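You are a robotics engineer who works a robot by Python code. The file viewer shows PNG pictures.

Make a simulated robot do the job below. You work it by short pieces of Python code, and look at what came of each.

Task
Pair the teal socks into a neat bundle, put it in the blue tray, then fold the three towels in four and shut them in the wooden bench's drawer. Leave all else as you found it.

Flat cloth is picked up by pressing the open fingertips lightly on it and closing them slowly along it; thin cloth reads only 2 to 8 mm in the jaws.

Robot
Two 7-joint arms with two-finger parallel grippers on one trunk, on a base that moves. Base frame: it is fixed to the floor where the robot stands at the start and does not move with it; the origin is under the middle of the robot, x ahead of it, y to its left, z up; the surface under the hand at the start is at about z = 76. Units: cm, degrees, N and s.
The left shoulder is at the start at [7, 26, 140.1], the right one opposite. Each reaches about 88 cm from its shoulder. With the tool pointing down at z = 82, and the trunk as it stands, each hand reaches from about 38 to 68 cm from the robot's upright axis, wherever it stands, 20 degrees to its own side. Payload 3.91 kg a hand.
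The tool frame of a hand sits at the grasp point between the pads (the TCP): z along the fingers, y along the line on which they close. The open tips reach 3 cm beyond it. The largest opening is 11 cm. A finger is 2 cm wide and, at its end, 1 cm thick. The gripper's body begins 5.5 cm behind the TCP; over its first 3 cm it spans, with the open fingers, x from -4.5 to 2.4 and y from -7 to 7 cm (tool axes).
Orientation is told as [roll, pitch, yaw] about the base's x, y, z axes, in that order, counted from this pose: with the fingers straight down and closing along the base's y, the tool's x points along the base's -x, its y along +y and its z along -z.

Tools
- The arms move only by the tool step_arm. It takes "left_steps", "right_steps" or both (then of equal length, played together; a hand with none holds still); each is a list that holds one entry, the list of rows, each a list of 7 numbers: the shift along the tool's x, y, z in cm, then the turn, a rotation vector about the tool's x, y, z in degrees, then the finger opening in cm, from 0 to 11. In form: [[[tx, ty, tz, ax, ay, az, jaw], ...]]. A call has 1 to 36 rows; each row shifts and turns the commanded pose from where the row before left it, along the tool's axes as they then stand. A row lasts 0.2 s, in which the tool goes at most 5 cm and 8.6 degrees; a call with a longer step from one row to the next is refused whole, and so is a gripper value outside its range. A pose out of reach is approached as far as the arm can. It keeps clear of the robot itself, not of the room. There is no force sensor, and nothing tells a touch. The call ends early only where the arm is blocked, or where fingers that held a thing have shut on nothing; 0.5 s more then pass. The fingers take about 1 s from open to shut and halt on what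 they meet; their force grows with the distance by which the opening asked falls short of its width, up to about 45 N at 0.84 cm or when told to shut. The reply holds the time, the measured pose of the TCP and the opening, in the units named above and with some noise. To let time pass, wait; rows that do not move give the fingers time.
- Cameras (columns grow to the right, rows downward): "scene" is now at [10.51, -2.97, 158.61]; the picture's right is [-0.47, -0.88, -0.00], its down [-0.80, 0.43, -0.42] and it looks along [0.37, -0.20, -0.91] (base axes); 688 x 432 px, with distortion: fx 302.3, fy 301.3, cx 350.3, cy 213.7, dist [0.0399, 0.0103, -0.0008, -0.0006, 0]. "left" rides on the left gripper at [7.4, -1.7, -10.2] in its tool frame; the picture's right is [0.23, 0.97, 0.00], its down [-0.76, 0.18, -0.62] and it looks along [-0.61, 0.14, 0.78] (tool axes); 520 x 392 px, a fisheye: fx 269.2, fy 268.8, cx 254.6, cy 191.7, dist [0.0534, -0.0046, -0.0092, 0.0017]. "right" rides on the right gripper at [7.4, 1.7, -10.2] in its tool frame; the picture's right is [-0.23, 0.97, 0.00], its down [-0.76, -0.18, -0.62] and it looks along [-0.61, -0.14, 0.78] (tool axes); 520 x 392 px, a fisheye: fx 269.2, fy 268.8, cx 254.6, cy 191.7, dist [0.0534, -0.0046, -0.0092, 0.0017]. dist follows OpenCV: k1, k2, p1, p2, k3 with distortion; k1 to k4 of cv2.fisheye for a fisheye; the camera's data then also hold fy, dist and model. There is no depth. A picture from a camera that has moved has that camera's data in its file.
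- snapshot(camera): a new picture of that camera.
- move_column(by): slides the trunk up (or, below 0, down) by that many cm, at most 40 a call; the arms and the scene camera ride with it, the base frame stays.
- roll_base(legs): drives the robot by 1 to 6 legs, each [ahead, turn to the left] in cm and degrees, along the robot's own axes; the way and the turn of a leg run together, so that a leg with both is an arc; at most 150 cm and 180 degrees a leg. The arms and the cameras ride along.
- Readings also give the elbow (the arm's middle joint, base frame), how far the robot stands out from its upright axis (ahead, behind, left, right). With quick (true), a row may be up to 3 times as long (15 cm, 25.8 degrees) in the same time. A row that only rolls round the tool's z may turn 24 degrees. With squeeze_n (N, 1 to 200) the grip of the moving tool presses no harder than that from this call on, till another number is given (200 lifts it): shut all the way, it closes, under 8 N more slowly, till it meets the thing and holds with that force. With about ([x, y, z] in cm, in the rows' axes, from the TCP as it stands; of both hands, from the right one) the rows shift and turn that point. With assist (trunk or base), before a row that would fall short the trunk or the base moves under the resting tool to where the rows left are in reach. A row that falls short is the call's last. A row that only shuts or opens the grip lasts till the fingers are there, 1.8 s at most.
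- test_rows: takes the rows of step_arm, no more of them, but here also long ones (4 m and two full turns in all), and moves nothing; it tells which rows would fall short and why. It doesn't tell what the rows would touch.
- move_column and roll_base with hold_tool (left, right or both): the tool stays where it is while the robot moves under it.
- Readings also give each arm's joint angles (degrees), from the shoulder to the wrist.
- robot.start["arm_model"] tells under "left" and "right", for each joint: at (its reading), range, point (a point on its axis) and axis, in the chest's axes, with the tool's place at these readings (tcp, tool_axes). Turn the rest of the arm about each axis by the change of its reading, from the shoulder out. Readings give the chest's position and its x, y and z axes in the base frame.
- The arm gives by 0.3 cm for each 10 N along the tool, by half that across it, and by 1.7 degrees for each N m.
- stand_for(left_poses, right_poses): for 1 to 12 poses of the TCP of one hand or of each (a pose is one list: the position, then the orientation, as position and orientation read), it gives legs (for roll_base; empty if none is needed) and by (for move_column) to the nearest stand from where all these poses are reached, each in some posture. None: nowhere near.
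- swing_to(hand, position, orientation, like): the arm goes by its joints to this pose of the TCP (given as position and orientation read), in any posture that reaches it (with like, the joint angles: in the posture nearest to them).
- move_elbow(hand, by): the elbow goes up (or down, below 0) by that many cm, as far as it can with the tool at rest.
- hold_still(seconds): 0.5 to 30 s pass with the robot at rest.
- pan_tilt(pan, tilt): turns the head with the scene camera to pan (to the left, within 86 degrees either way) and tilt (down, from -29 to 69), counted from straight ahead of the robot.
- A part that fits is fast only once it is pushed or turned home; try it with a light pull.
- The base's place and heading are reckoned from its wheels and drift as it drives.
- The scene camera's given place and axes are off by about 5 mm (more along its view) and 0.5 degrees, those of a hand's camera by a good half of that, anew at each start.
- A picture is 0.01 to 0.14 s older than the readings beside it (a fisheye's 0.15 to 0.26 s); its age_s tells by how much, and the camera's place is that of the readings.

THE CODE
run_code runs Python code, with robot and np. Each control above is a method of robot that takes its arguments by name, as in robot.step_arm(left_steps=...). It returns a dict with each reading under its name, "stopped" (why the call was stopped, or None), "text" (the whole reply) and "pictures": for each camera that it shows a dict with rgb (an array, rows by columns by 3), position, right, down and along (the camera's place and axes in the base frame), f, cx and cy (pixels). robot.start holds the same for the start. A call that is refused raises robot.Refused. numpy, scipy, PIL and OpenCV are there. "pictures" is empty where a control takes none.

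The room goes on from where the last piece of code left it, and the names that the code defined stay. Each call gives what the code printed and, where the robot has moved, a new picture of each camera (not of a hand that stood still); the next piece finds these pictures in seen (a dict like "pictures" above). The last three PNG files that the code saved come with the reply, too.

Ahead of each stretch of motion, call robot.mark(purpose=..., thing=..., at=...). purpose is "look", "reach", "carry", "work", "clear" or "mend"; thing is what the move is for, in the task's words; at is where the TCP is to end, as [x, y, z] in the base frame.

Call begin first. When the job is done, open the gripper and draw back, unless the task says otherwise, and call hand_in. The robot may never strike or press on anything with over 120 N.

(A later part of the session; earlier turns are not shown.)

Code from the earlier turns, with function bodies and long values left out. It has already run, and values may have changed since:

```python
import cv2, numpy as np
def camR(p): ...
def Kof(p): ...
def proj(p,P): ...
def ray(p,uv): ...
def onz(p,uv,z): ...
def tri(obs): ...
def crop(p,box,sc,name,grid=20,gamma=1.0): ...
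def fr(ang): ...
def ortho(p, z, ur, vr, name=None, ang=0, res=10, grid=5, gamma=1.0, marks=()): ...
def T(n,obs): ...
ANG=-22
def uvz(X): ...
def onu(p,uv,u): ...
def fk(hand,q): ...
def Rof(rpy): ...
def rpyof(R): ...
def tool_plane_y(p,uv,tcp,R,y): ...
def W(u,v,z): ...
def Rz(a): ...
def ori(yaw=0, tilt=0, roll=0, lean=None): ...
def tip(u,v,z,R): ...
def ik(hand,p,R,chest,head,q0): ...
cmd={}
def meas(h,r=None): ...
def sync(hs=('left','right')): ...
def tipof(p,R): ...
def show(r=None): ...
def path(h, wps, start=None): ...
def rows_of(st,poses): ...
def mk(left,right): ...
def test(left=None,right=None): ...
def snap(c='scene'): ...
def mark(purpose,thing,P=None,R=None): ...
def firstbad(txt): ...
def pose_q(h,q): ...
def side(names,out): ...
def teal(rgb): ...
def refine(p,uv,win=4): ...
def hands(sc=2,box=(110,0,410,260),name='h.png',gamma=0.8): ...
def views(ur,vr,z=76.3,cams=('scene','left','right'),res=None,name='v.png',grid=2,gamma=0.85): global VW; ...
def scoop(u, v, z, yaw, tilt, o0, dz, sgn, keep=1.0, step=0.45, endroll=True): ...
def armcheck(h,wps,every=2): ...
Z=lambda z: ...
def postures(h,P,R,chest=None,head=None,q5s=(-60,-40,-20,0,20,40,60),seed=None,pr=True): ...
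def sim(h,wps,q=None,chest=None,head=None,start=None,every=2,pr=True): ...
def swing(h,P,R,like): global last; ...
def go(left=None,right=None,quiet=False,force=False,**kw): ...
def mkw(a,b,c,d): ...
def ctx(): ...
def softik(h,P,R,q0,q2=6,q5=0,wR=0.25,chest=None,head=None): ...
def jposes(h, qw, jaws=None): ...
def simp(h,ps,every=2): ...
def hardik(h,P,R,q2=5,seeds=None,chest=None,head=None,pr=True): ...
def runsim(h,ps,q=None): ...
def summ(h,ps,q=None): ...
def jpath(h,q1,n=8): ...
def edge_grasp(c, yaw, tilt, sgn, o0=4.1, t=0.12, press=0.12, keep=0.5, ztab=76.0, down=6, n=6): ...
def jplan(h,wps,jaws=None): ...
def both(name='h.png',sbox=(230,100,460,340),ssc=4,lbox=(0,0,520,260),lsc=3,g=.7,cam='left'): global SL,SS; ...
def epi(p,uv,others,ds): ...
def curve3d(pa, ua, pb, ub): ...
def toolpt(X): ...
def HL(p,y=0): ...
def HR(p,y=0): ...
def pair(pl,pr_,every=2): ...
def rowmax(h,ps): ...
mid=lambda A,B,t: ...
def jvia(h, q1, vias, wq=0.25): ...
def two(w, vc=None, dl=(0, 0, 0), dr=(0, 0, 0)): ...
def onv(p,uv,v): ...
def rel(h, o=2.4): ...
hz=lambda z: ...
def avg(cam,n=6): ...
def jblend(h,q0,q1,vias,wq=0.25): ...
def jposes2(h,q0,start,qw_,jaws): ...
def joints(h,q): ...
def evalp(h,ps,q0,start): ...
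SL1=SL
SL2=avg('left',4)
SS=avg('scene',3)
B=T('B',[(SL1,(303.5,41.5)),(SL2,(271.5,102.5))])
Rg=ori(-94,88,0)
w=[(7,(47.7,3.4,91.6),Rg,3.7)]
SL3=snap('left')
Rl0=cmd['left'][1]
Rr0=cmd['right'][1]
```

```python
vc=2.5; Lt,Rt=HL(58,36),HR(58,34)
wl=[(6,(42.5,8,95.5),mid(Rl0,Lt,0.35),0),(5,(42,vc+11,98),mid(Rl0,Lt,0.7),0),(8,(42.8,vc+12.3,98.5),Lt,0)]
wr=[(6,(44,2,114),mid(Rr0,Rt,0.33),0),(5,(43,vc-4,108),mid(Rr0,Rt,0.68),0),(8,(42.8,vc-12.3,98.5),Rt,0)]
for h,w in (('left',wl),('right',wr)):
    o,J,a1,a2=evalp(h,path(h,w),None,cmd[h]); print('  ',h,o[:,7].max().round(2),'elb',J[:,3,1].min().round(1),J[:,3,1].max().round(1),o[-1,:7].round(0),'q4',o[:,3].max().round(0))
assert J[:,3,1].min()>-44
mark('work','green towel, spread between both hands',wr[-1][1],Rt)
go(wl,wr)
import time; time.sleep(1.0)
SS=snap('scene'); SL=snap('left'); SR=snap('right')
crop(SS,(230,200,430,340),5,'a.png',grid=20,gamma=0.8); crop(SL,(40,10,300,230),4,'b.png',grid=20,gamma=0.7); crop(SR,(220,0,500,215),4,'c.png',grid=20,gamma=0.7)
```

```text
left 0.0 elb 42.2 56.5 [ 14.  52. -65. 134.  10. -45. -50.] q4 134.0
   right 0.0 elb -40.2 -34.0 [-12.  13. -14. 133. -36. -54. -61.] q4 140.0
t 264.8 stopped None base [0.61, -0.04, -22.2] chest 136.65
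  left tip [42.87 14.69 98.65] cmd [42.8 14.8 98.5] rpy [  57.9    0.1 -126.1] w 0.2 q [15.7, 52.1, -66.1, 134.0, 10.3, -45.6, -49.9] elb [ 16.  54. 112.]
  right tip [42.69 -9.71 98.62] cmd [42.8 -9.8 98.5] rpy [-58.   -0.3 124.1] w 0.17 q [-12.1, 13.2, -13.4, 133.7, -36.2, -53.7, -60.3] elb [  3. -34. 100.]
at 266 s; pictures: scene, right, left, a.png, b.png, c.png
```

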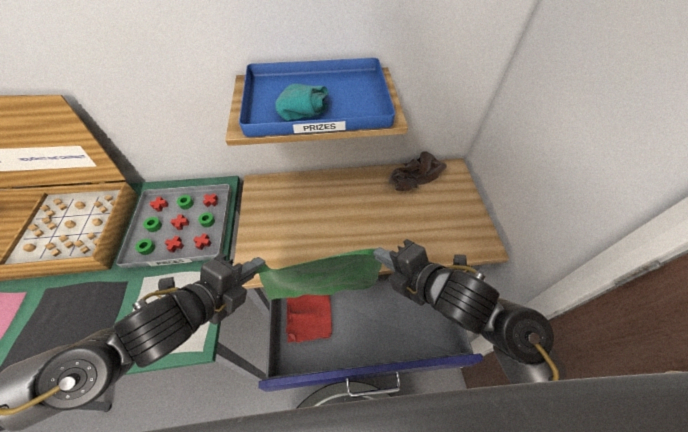

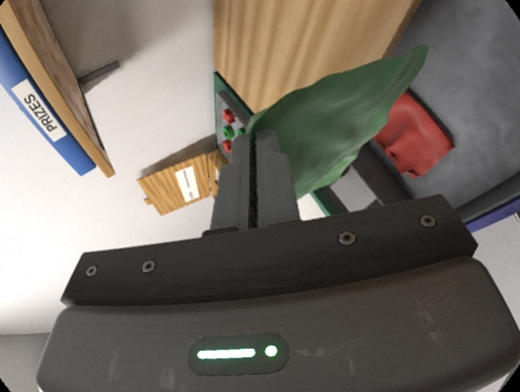

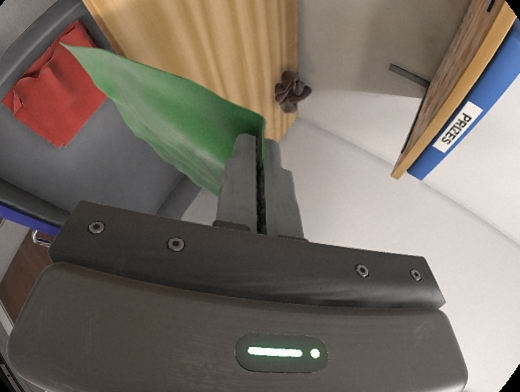

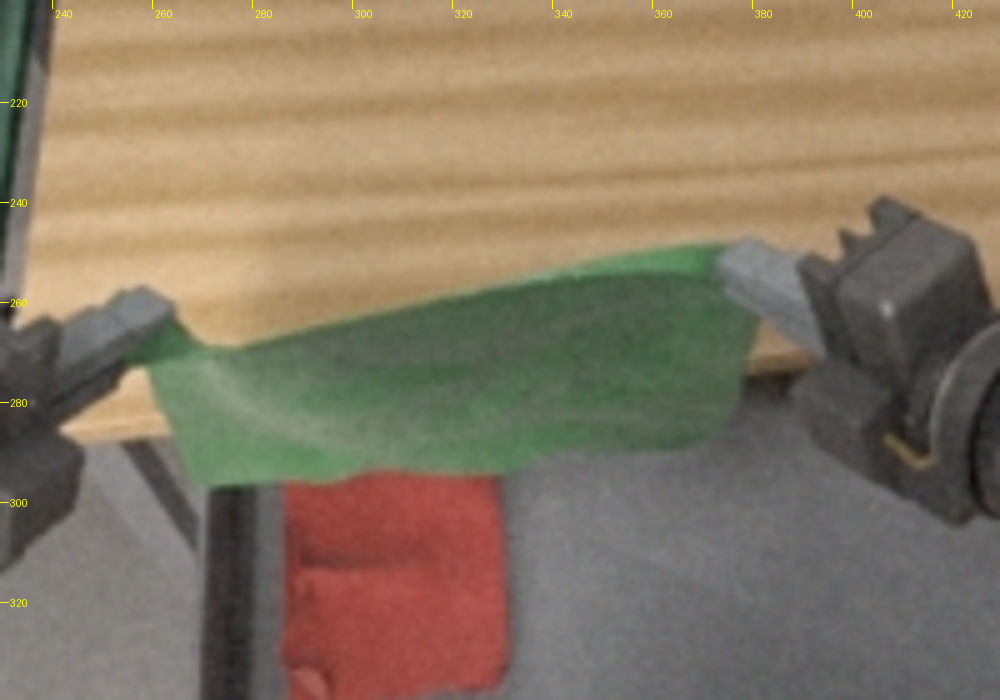

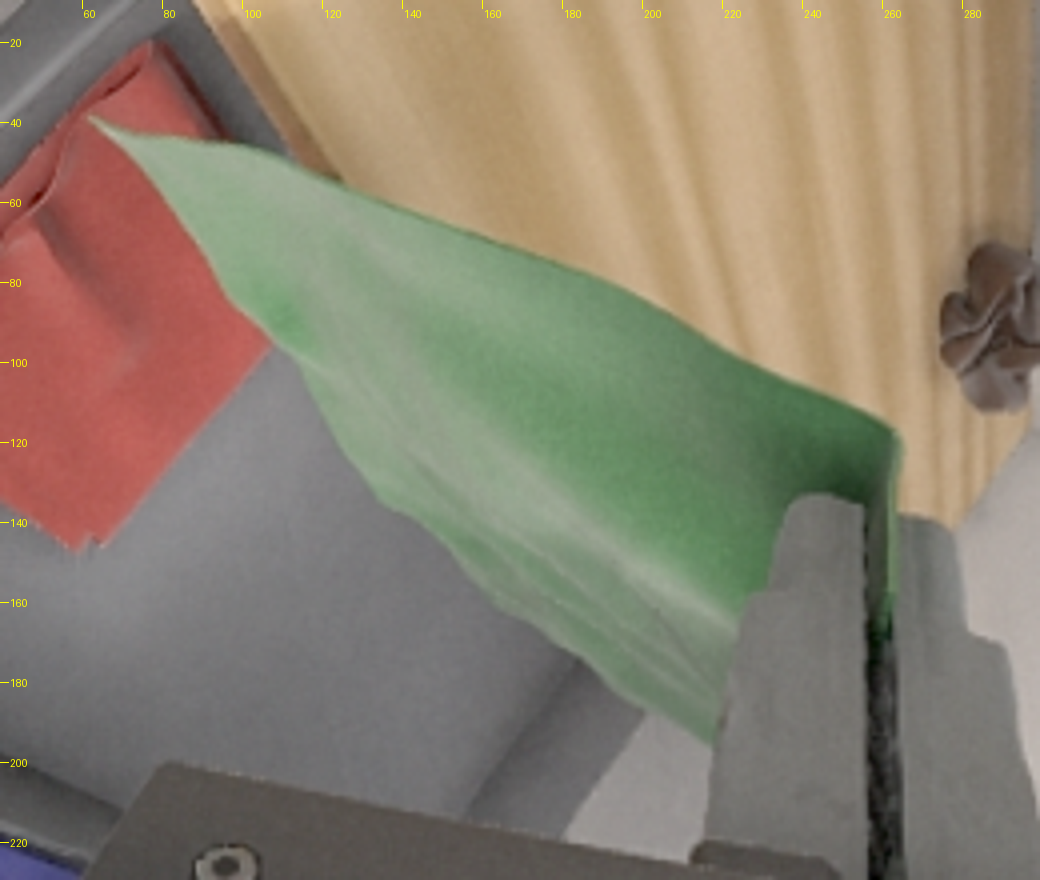

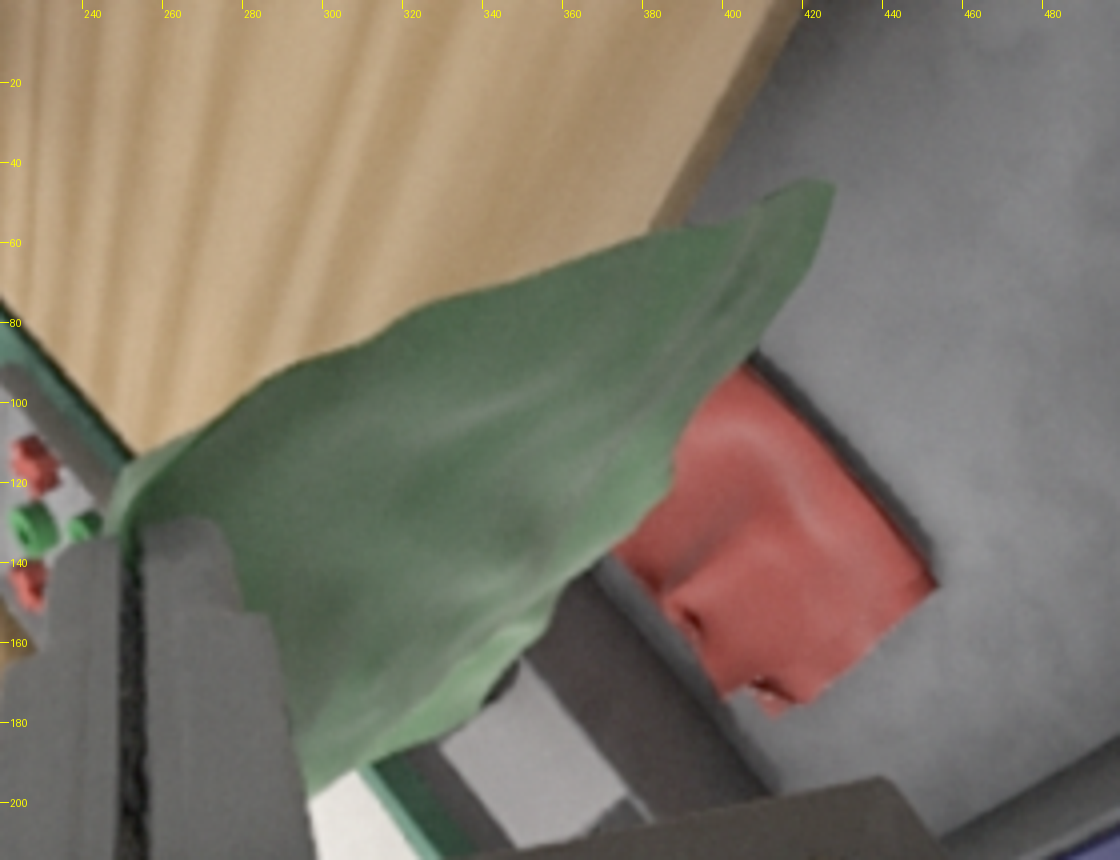

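```python
SS=snap('scene'); SL=snap('left'); SR=snap('right')
def corner(p,box,col):
    pass
crop(SL,(40,20,140,90),8,'b.png',grid=10,gamma=0.7); crop(SR,(380,20,480,90),8,'c.png',grid=10,gamma=0.7); crop(SS,(250,240,400,305),8,'a.png',grid=10,gamma=0.8)
for z in (73,74,75,76,77,78):
    a=onz(SL,(62,38),z)[0]; b=onz(SR,(428,46),z)[0]; print(z,uvz(a).round(1),proj(SS,a).round(0),uvz(b).round(1),proj(SS,b).round(0))
```

```text
73 [44.4 16.3 73. ] [[278. 298.]] [45.3 -8.9 73. ] [[367. 286.]]
74 [44.1 16.7 74. ] [[276. 297.]] [45.  -9.3 74. ] [[369. 285.]]
75 [43.9 17.  75. ] [[274. 297.]] [44.8 -9.8 75. ] [[371. 284.]]
76 [43.7 17.4 76. ] [[272. 297.]] [ 44.5 -10.2  76. ] [[372. 284.]]
77 [43.5 17.8 77. ] [[270. 296.]] [ 44.2 -10.7  77. ] [[374. 283.]]
78 [43.2 18.1 78. ] [[267. 296.]] [ 43.9 -11.1  78. ] [[376. 283.]]
at 266 s; pictures: b.png, c.png, a.png
```

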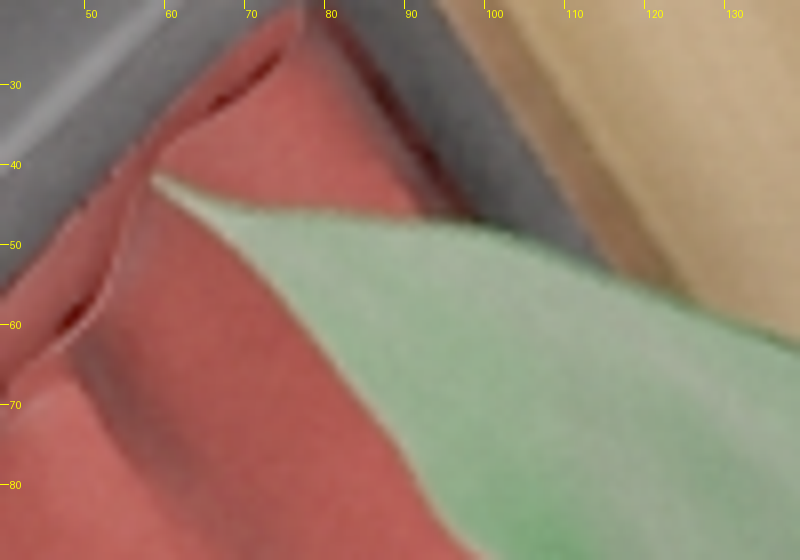

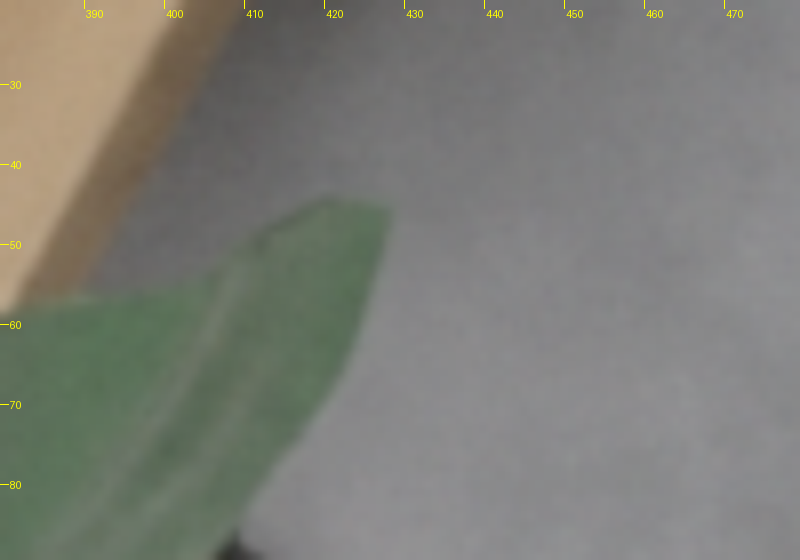

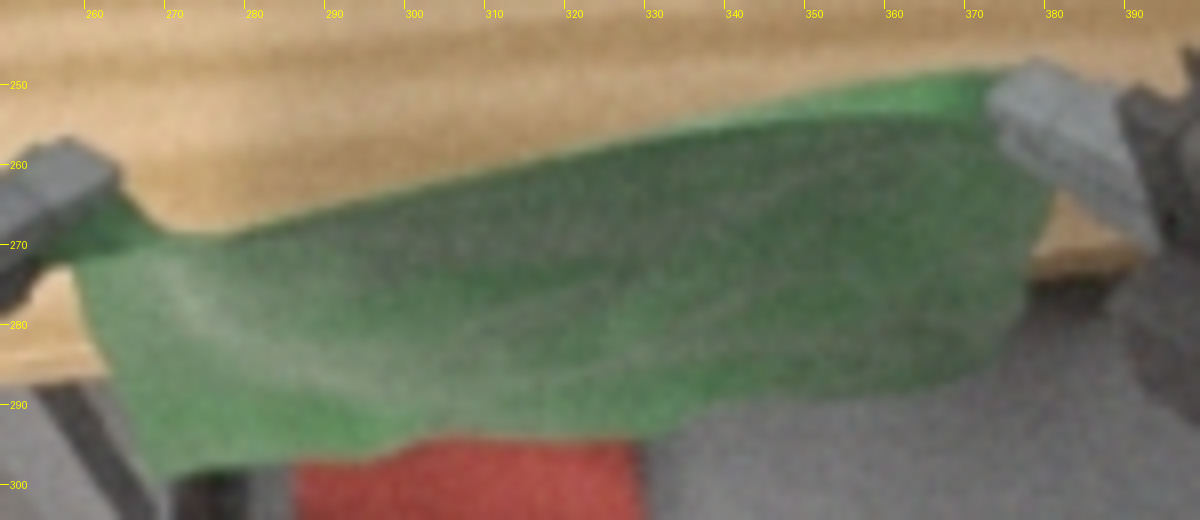

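```python
def twov(w):
    # w: (n,u,vc,halfwidth,z,pitch,yaw,jaw)
    return ([(n,np.array((u,vc+hw,z)),HL(p,y),j) for n,u,vc,hw,z,p,y,j in w],[(n,np.array((u,vc-hw,z)),HR(p,y),j) for n,u,vc,hw,z,p,y,j in w])
wl,wr=twov([(5,44.5,-0.6,12.6,94,56,30,0),(5,50,-1.5,12.8,90,54,24,0),(5,59,-1.5,12.9,83.5,52,18,0),(6,67.3,-1.5,13.0,79.8,50,14,0)])
for h,w in (('left',wl),('right',wr)):
    o,J,a1,a2=evalp(h,path(h,w),None,cmd[h]); print('  ',h,o[:,7].max().round(2),'elb',J[:,3,1].min().round(1),J[:,3,1].max().round(1),o[-1,:7].round(0),'q4',o[:,3].max().round(0))
assert J[:,3,1].min()>-44
print('scoop reach'); postures('right',(53,12,76.4),ori(0,28,0),q5s=(-20,0,20),seed=[34,-12,-74,50,0,-65,79*-1]); postures('right',(53,12,76.4),ori(180,-28,0),q5s=(-20,0,20),seed=[34,-12,-74,50,0,-65,-100])
mark('work','green towel, lay flat on the bench',wr[-1][1],wr[-1][2])
go(wl,wr)
views((40,76),(-23,20),z=76.2,cams=('scene',),name='b.png')
```

```text
left 0.0 elb 32.9 53.7 [ 30.  15. -57.  64.   4. -33. -44.] q4 134.0
   right 0.0 elb -33.6 -24.6 [ 17.  -1. -11.  65.  -4. -32. -88.] q4 133.0
scoop reach
   [ 40. -16. -82.  43. -20. -59. 100.] elb [ 31. -13. 110.] j5 [ 42.   5. 100.] j6 [43. 12. 96.]
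   [ 33. -16. -72.  45.   0. -62.  73.] elb [ 28. -13. 107.] j5 [39.  5. 98.] j6 [43. 12. 96.]
   [ 27. -20. -62.  43.  20. -59.  46.] elb [ 25. -10. 107.] j5 [37.  7. 97.] j6 [43. 12. 96.]
   [ 40. -16. -82.  43. -20. -59. -80.] elb [ 31. -13. 110.] j5 [ 42.   5. 100.] j6 [43. 12. 96.]
   [  33.  -16.  -72.   45.    0.  -62. -107.] elb [ 28. -13. 107.] j5 [39.  5. 98.] j6 [43. 12. 96.]
   [  27.  -20.  -62.   43.   20.  -59. -134.] elb [ 25. -10. 107.] j5 [37.  7. 97.] j6 [43. 12. 96.]
t 270.8 stopped None base [0.61, -0.04, -22.1] chest 136.59
  left tip [67.33 11.38 79.95] cmd [67.3 11.5 79.8] rpy [  50.3    0.2 -104.2] w 0.2 q [30.2, 14.5, -58.2, 64.2, 3.8, -32.6, -43.5] elb [ 28.  33. 105.]
  right tip [ 67.22 -14.24  79.87] cmd [ 67.3 -14.5  79.8] rpy [-49.8  -0.3 104. ] w 0.17 q [16.6, -1.4, -11.0, 65.9, -4.3, -32.5, -88.0] elb [ 21. -24. 101.]
at 271 s; pictures: scene, right, left, b.png
```

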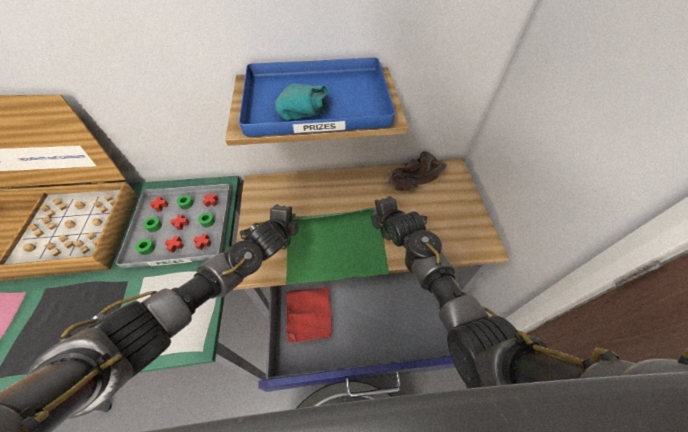

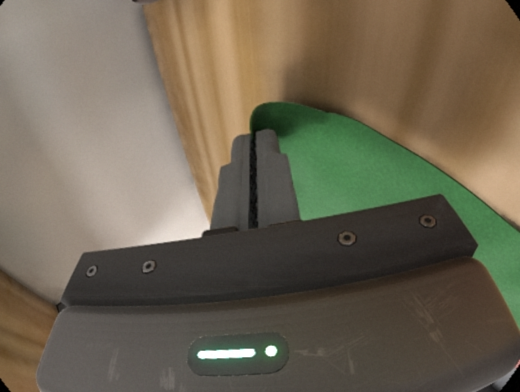

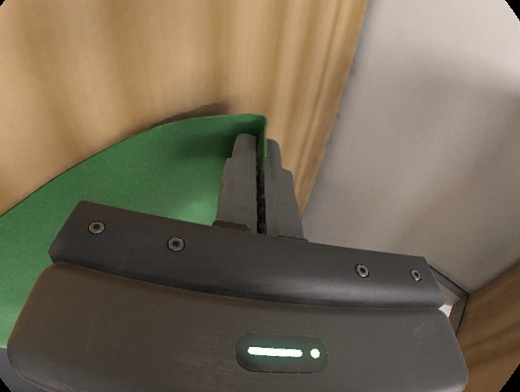

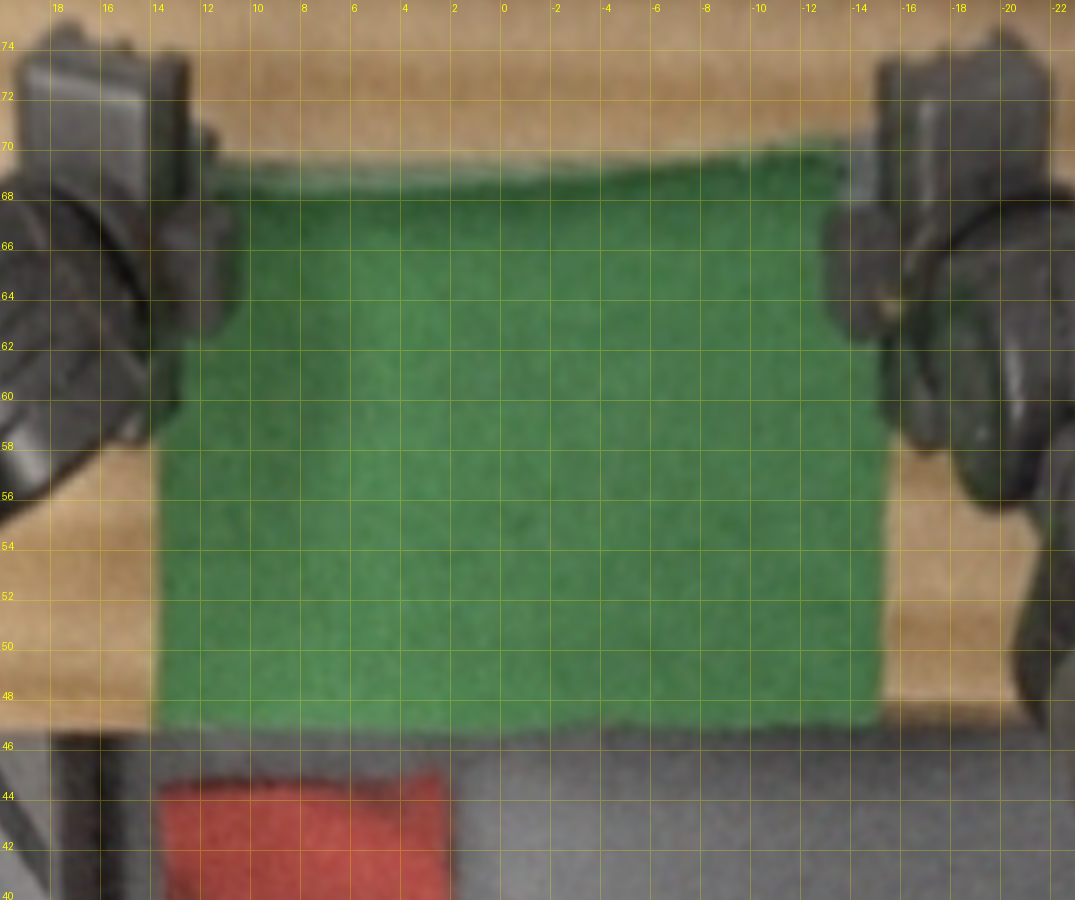

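```python
wl=[(6,(61.5,11.8,86),HL(52,14),0),(4,(55,12.0,83.8),HL(58,14),0),(5,(50.1,12.1,77.9),HL(66,14),0)]
wr=[(6,(61,-14.5,86.3),HR(52,14),0),(4,(54.2,-14.45,84),HR(58,14),0),(5,(49.0,-14.45,77.9),HR(66,14),0)]
for h,w in (('left',wl),('right',wr)):
    o,J,a1,a2=evalp(h,path(h,w),None,cmd[h]); print('  ',h,o[:,7].max().round(2),'elb',J[:,3,1].min().round(1),J[:,3,1].max().round(1),o[-1,:7].round(0))
mark('work','green towel, first fold',wr[-1][1],wr[-1][2])
go(wl,wr)
SS=snap('scene'); SL=snap('left'); SR=snap('right')
views((40,66),(-21,19),z=76.5,cams=('scene',),name='c.png')
crop(SL,(155,50,335,190),6,'a.png',grid=10,gamma=0.7); crop(SR,(190,25,370,165),6,'b.png',grid=10,gamma=0.7)
```

```text
left 0.0 elb 33.4 39.6 [  9.  22. -71.  81.  42. -18. -58.]
   right 0.0 elb -26.5 -24.7 [-13.   2. -14.  86.   1.  -7. -91.]
t 274.5 stopped None base [0.61, -0.04, -22.1] chest 136.58
  left tip [50.08 12.04 78.07] cmd [50.1 12.1 77.9] rpy [  66.1   -0.  -104.3] w 0.2 q [9.7, 22.0, -72.5, 80.8, 42.7, -18.4, -56.8] elb [ 15.  37. 101.]
  right tip [ 48.83 -14.15  78.07] cmd [ 49.   -14.45  77.9 ] rpy [-65.9  -0.3 104.3] w 0.17 q [-13.6, 1.7, -13.9, 86.6, 0.3, -7.1, -91.4] elb [  2. -26.  99.]
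at 274 s; pictures: scene, right, left, c.png, a.png, b.png
```

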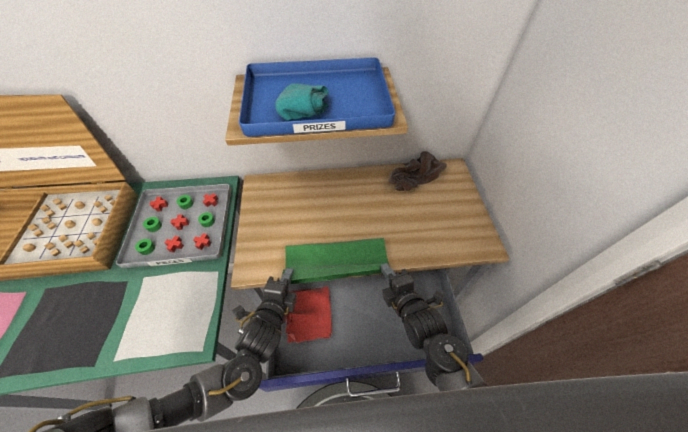

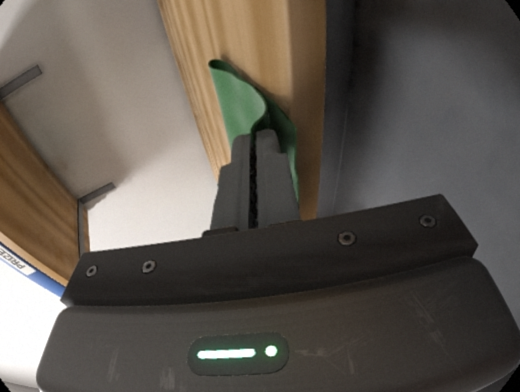

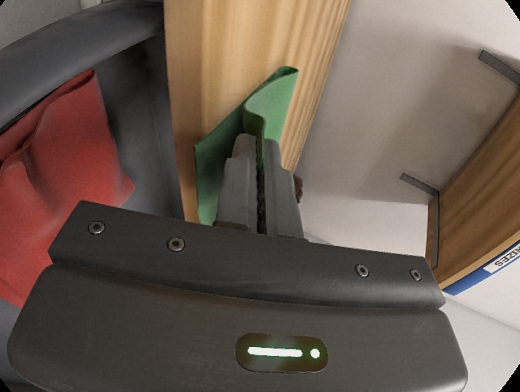

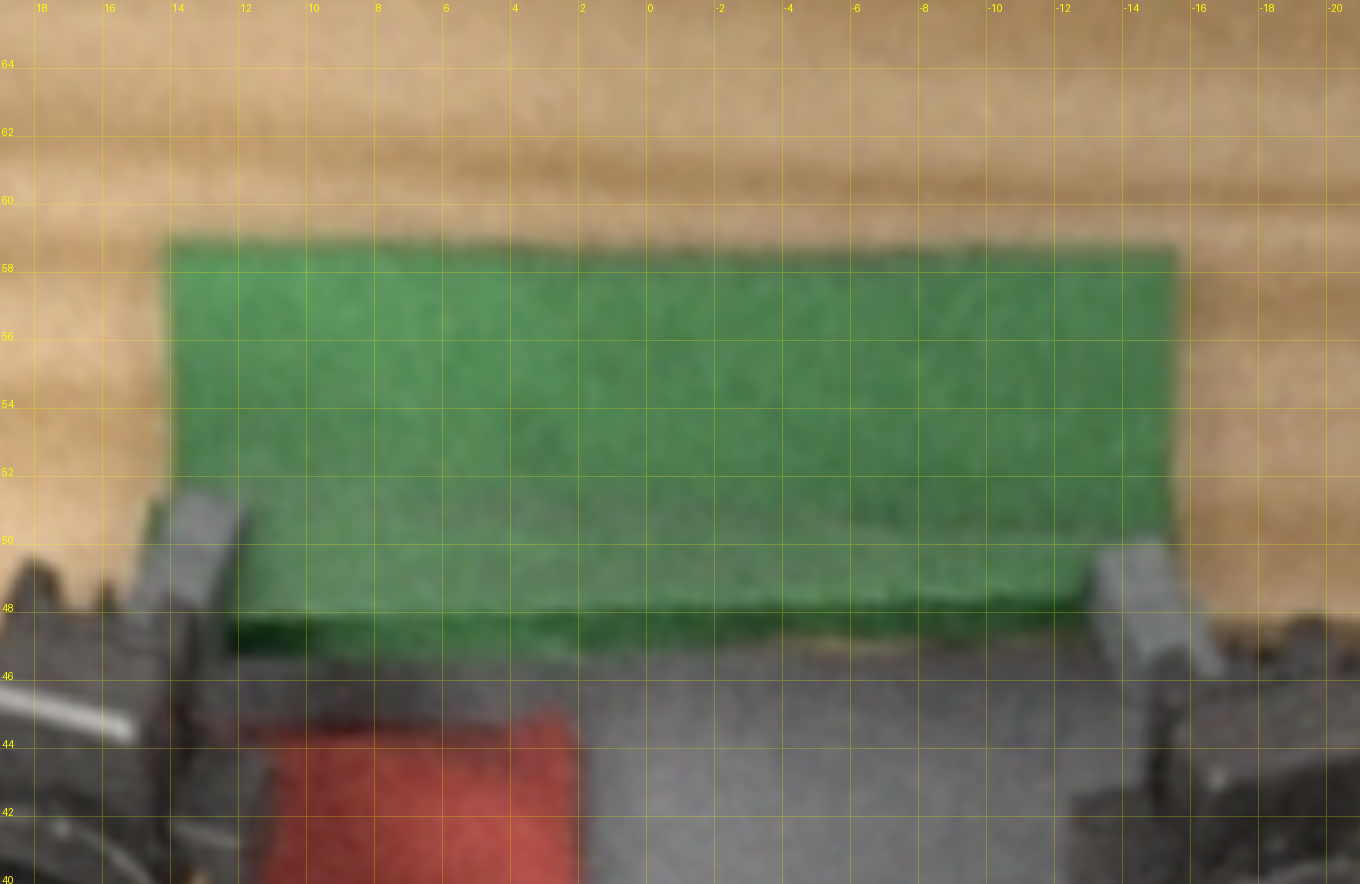

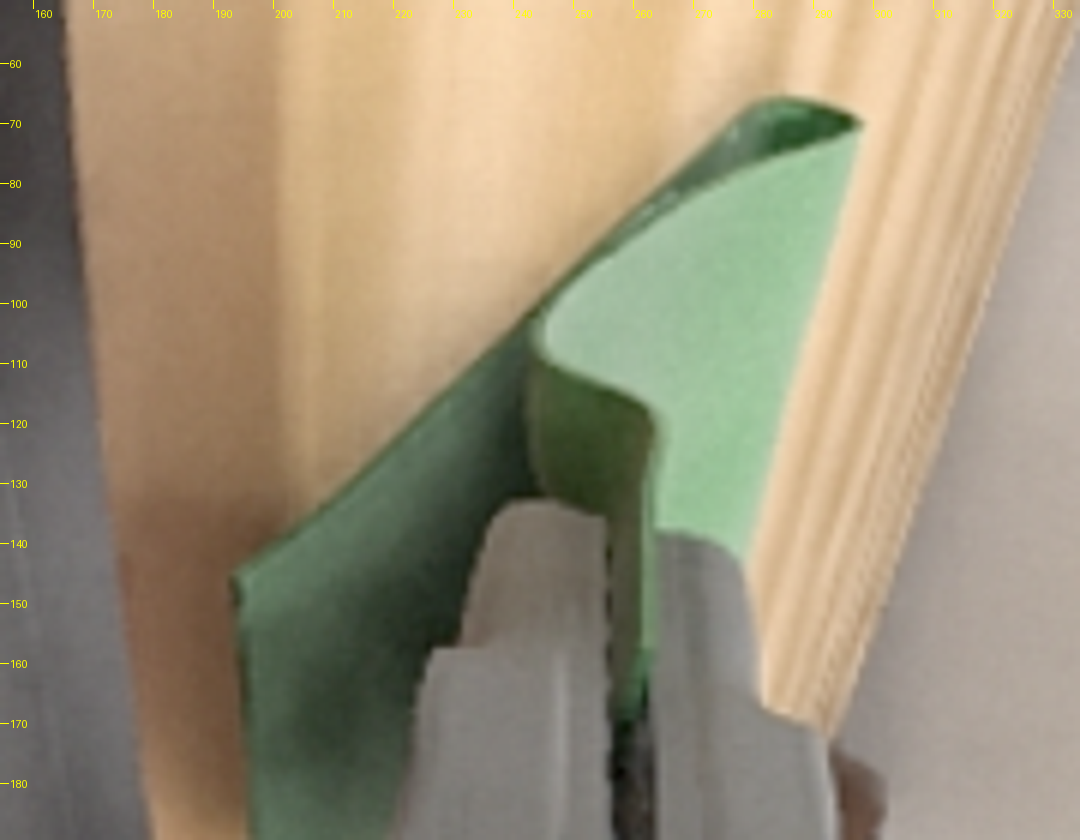

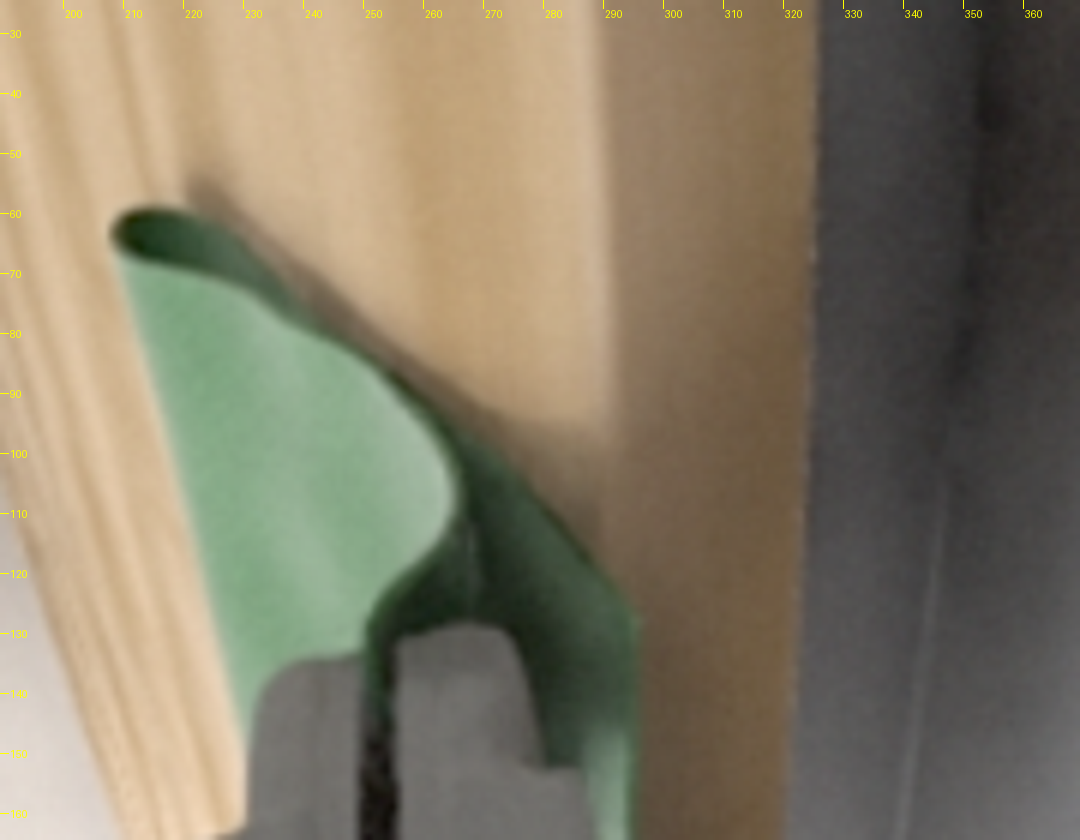

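```python
PL,zl=rel('left'); PR,zr=rel('right'); Rs2=ori(180,-28,0); Rl0=cmd['left'][1]; Rr0=cmd['right'][1]
Rw=ori(-75,85,0)
wl=[(3,PL,None,2.4),(3,PL-4.8*hz(zl)+Z(0.8),None,2.4),(6,(41,23,86),mid(Rl0,Rw,0.4),3.2),(9,(41,28,97),Rw,4.2)]
wr=[(3,PR,None,2.4),(3,PR-3.8*hz(zr)+Z(0.8),None,2.4),(6,(45.5,-7,84),mid(Rr0,Rs2,0.35),3),(11,(52.9,12.8,81),Rs2,4.1)]
for h,w in (('left',wl),('right',wr)):
    o,J,a1,a2=evalp(h,path(h,w),None,cmd[h]); print('  ',h,o[:,7].max().round(2),'elb',J[:,3,1].min().round(1),J[:,3,1].max().round(1),o[-1,:7].round(0),'dq',np.abs(np.diff(o[:,:7],axis=0)).max().round(0),a1.round(1),a2.round(1))
w2=[(6,(52.9,12.8,76.4),Rs2,4.1),(10,(52.9,0,86.5),ori(180,-28,0,lean=(0,22)),0),(10,(52.9,-12.8,78.2),ori(180,-28,0,lean=(0,42)),0),(4,(52,-16,80),None,0),(10,(44,-8.5,76.4),HR(68,5),0),(4,(48,-8.5,76.4),HR(68,5),0),(15,(37.5,-7,67.3),HR(24,5),0)]
sim('right',w2,q=o[-1,:7],start=path('right',wr)[-1],every=5)
test(wl,wr)
pl,pr_=path('left',wl),path('right',wr)
mark('clear','green towel, let go of the first fold',wr[1][1],Rr0)
go(pl[:6],pr_[:6],quiet=True)
SS=snap('scene'); views((40,66),(-21,19),z=76.4,cams=('scene',),name='c.png')
```

```text
left 0.0 elb 37.4 60.0 [ 19.  66. -66.  93.  -3.  51.  39.] dq 11.0 2.7 7.2
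   right 0.0 elb -27.7 -10.0 [  25.  -21.  -60.   52.   33.  -66. -150.] dq 8.0 2.7 6.0
  5 tip [52.9 12.8 76.7] [  28.  -21.  -62.   42.   20.  -59. -133.] 0.0 elb [ 25. -10. 107.] j5 [37.  8. 98.] j6 [43. 13. 96.]
  10 tip [52.9  9.5 80. ] [  23.  -10.  -57.   66.   16.  -65. -135.] 0.0 elb [ 23. -17. 103.] j5 [37.  2. 99.] j6 [43.  7. 99.]
  15 tip [52.9  1.4 86.2] [   9.   -5.  -30.   93.   -4.  -70. -141.] 0.0 elb [ 16. -21. 100.] j5 [ 36.  -9. 103.] j6 [ 43.  -5. 104.]
  20 tip [52.9 -5.4 83.6] [   4.  -13.    6.   92.  -41.  -62. -139.] 0.0 elb [ 13. -18. 100.] j5 [ 36. -20.  99.] j6 [ 43. -15. 100.]
  25 tip [ 52.9 -11.8  78.4] [   7.   -7.   21.   76.  -58.  -46. -136.] 0.0 elb [ 15. -23. 100.] j5 [ 37. -29.  93.] j6 [ 43. -24.  93.]
  30 tip [ 52. -16.  80.] [   7.   -3.   25.   79.  -69.  -45. -128.] 0.0 elb [ 15. -25.  99.] j5 [ 36. -34.  94.] j6 [ 42. -29.  94.]
  35 tip [ 47.6 -12.2  78.2] [  -8.  -21.   31.   87.  -47.  -27. -134.] 0.0 elb [  5. -14. 101.] j5 [ 23. -24.  89.] j6 [ 31. -21.  89.]
  40 tip [44.  -8.5 76.4] [ -20.  -21.    3.   81.   -7.    6. -114.] 0.0 elb [ -2. -13. 102.] j5 [ 17. -11.  88.] j6 [ 24. -10.  85.]
  45 tip [47.9 -8.5 76.3] [ -15.  -21.    3.   78.   -4.    2. -113.] 0.0 elb [  2. -13. 102.] j5 [ 21. -11.  88.] j6 [ 28. -10.  85.]
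  50 tip [44.3 -8.  73.2] [ -17.  -21.   -2.   83.    6.  -14. -113.] 0.0 elb [  0. -12. 102.] j5 [20. -9. 90.] j6 [27. -9. 87.]
  55 tip [39.3 -7.3 68.9] [ -17.  -21.   -7.   82.   19.  -30. -115.] 0.0 elb [  0. -12. 102.] j5 [20. -7. 91.] j6 [27. -8. 87.]
  59 tip [37.5 -7.  67.3] [ -14.  -21.   -9.   80.   26.  -39. -118.] 0.0 elb [  2. -12. 102.] j5 [22. -6. 91.] j6 [29. -8. 87.]
left_steps 23 max step 2.71 7.17
right_steps 23 max step 2.72 6.02
every row is in reach
at 276 s; pictures: scene, right, left, c.png
```

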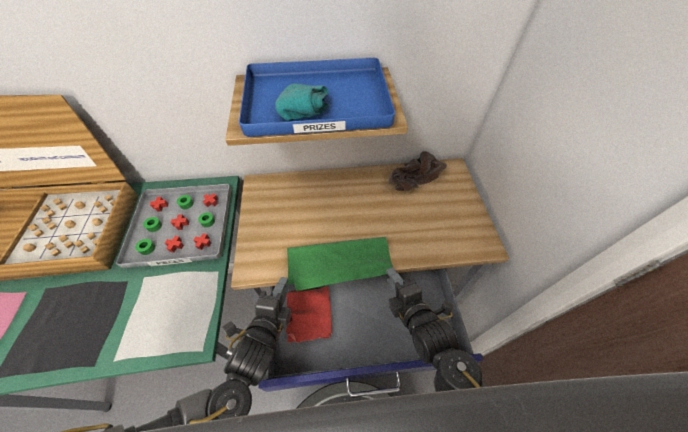

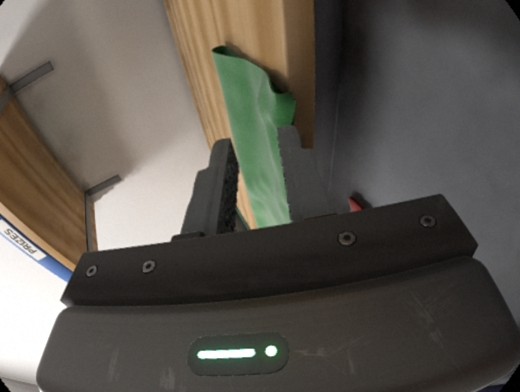

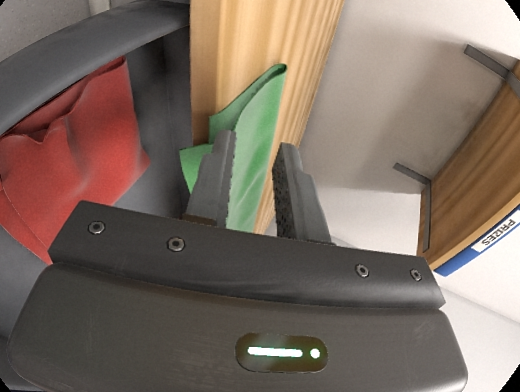

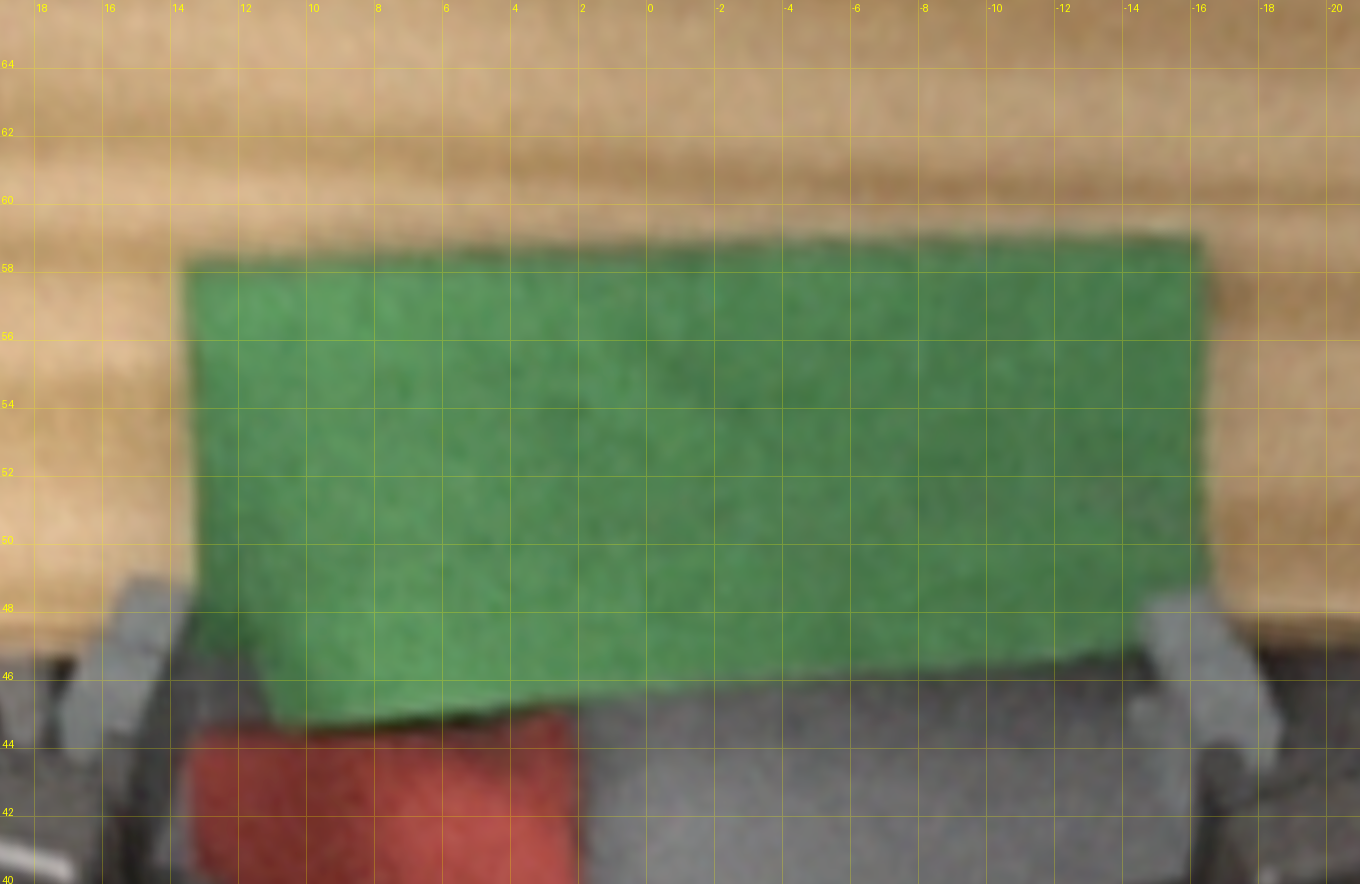

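```python
SL=avg('left',4); SR=avg('right',4); SS=avg('scene',4)
crop(SL,(160,50,320,240),6,'a.png',grid=10,gamma=0.7); crop(SR,(190,25,340,235),5,'b.png',grid=10,gamma=0.7); crop(SS,(270,235,330,300),14,'c.png',grid=10,gamma=0.7)
for z in (73.5,74.5,75.5,76.3):
    a=onz(SL,(179,150),z)[0]; print(z,uvz(a).round(1),proj(SS,a).round(1))
print(uvz(onz(SL,[(209,117),(250,85),(272,66)],76.1)).round(1))
```

```text
73.5 [46.7  9.3 73.5] [[303.1 286.4]]
74.5 [45.6 10.7 74.5] [[297.7 289.4]]
75.5 [44.5 12.1 75.5] [[292.1 292.6]]
76.3 [43.6 13.2 76.3] [[287.4 295.2]]
[[46.9 13.3 76.1]
 [52.6 12.9 76.1]
 [56.9 13.  76.1]]
at 276 s; pictures: a.png, b.png, c.png
```

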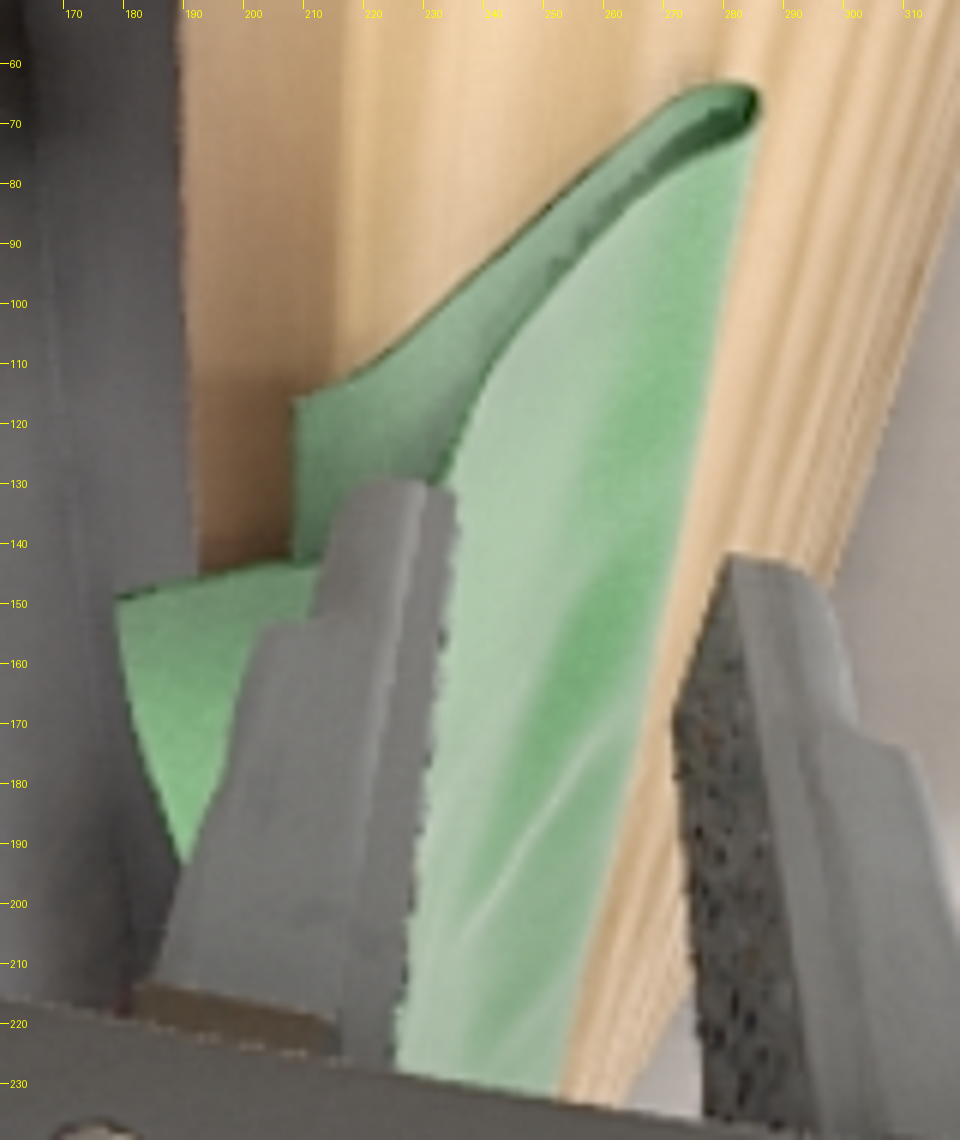

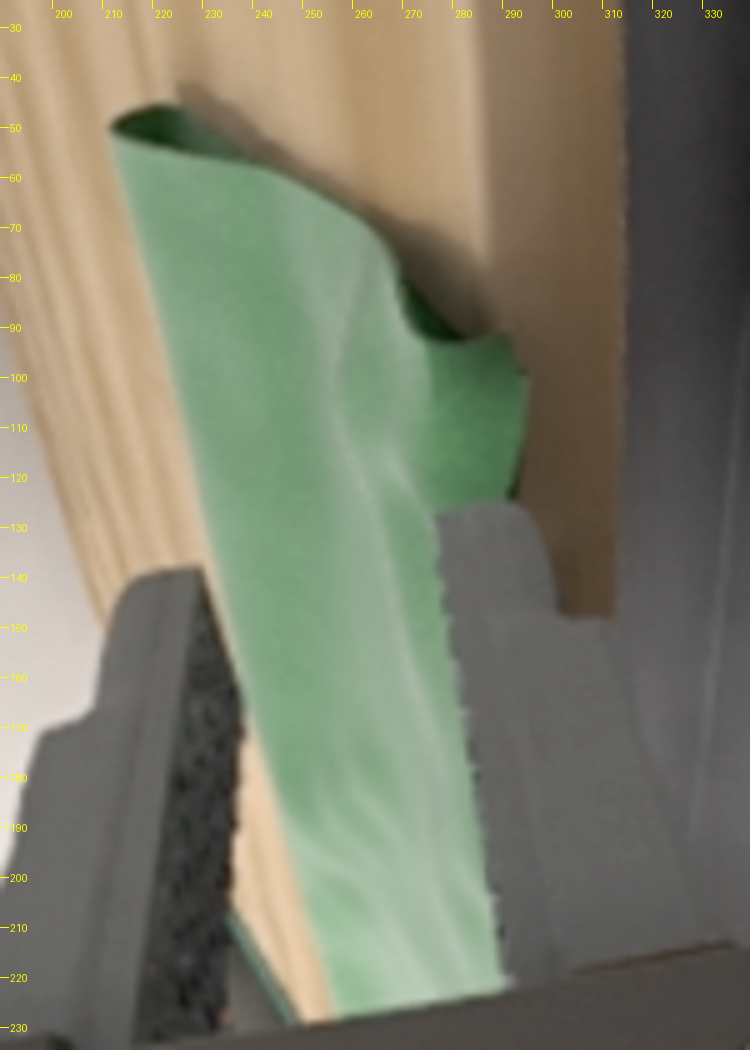

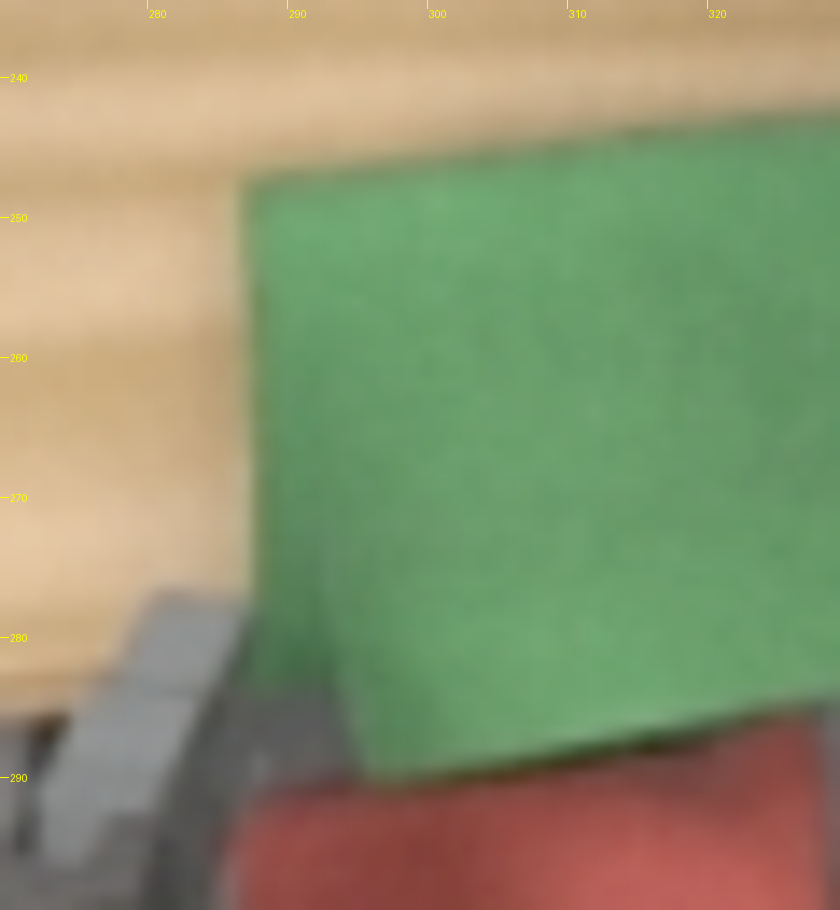

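```python
wl=[(6,(41,23,86),mid(Rl0,Rw,0.4),3.2),(9,(41,28,97),Rw,4.2)]
wr=[(6,(45.5,-8,84),mid(Rr0,Rs2,0.33),3),(11,(52.7,11.9,81),Rs2,4.3)]
mark('reach','green towel, left end of the folded strip',wr[-1][1],Rs2)
go(wl,wr)
SR=avg('right',3); crop(SR,(100,0,420,240),4,'a.png',grid=20,gamma=0.7); ortho(SR,76.2,(42,62),(2,20),'b.png',ang=ANG,res=45,grid=1,gamma=0.7)
```

```text
t 282.0 stopped None base [0.61, -0.04, -22.1] chest 136.67
  left tip [41.04 27.97 97.17] cmd [41. 28. 97.] rpy [ -0.  -84.9 -74.9] w 4.2 q [18.7, 65.7, -64.4, 92.9, -3.9, 51.0, 38.4] elb [ 15.  59. 120.]
  right tip [52.6  12.13 81.25] cmd [52.7 11.9 81. ] rpy [ -0.4  27.9 179.9] w 4.34 q [33.3, -12.2, -69.9, 59.9, -3.3, -72.9, -106.4] elb [ 28. -15. 107.]
at 282 s; pictures: scene, right, left, a.png, b.png
```

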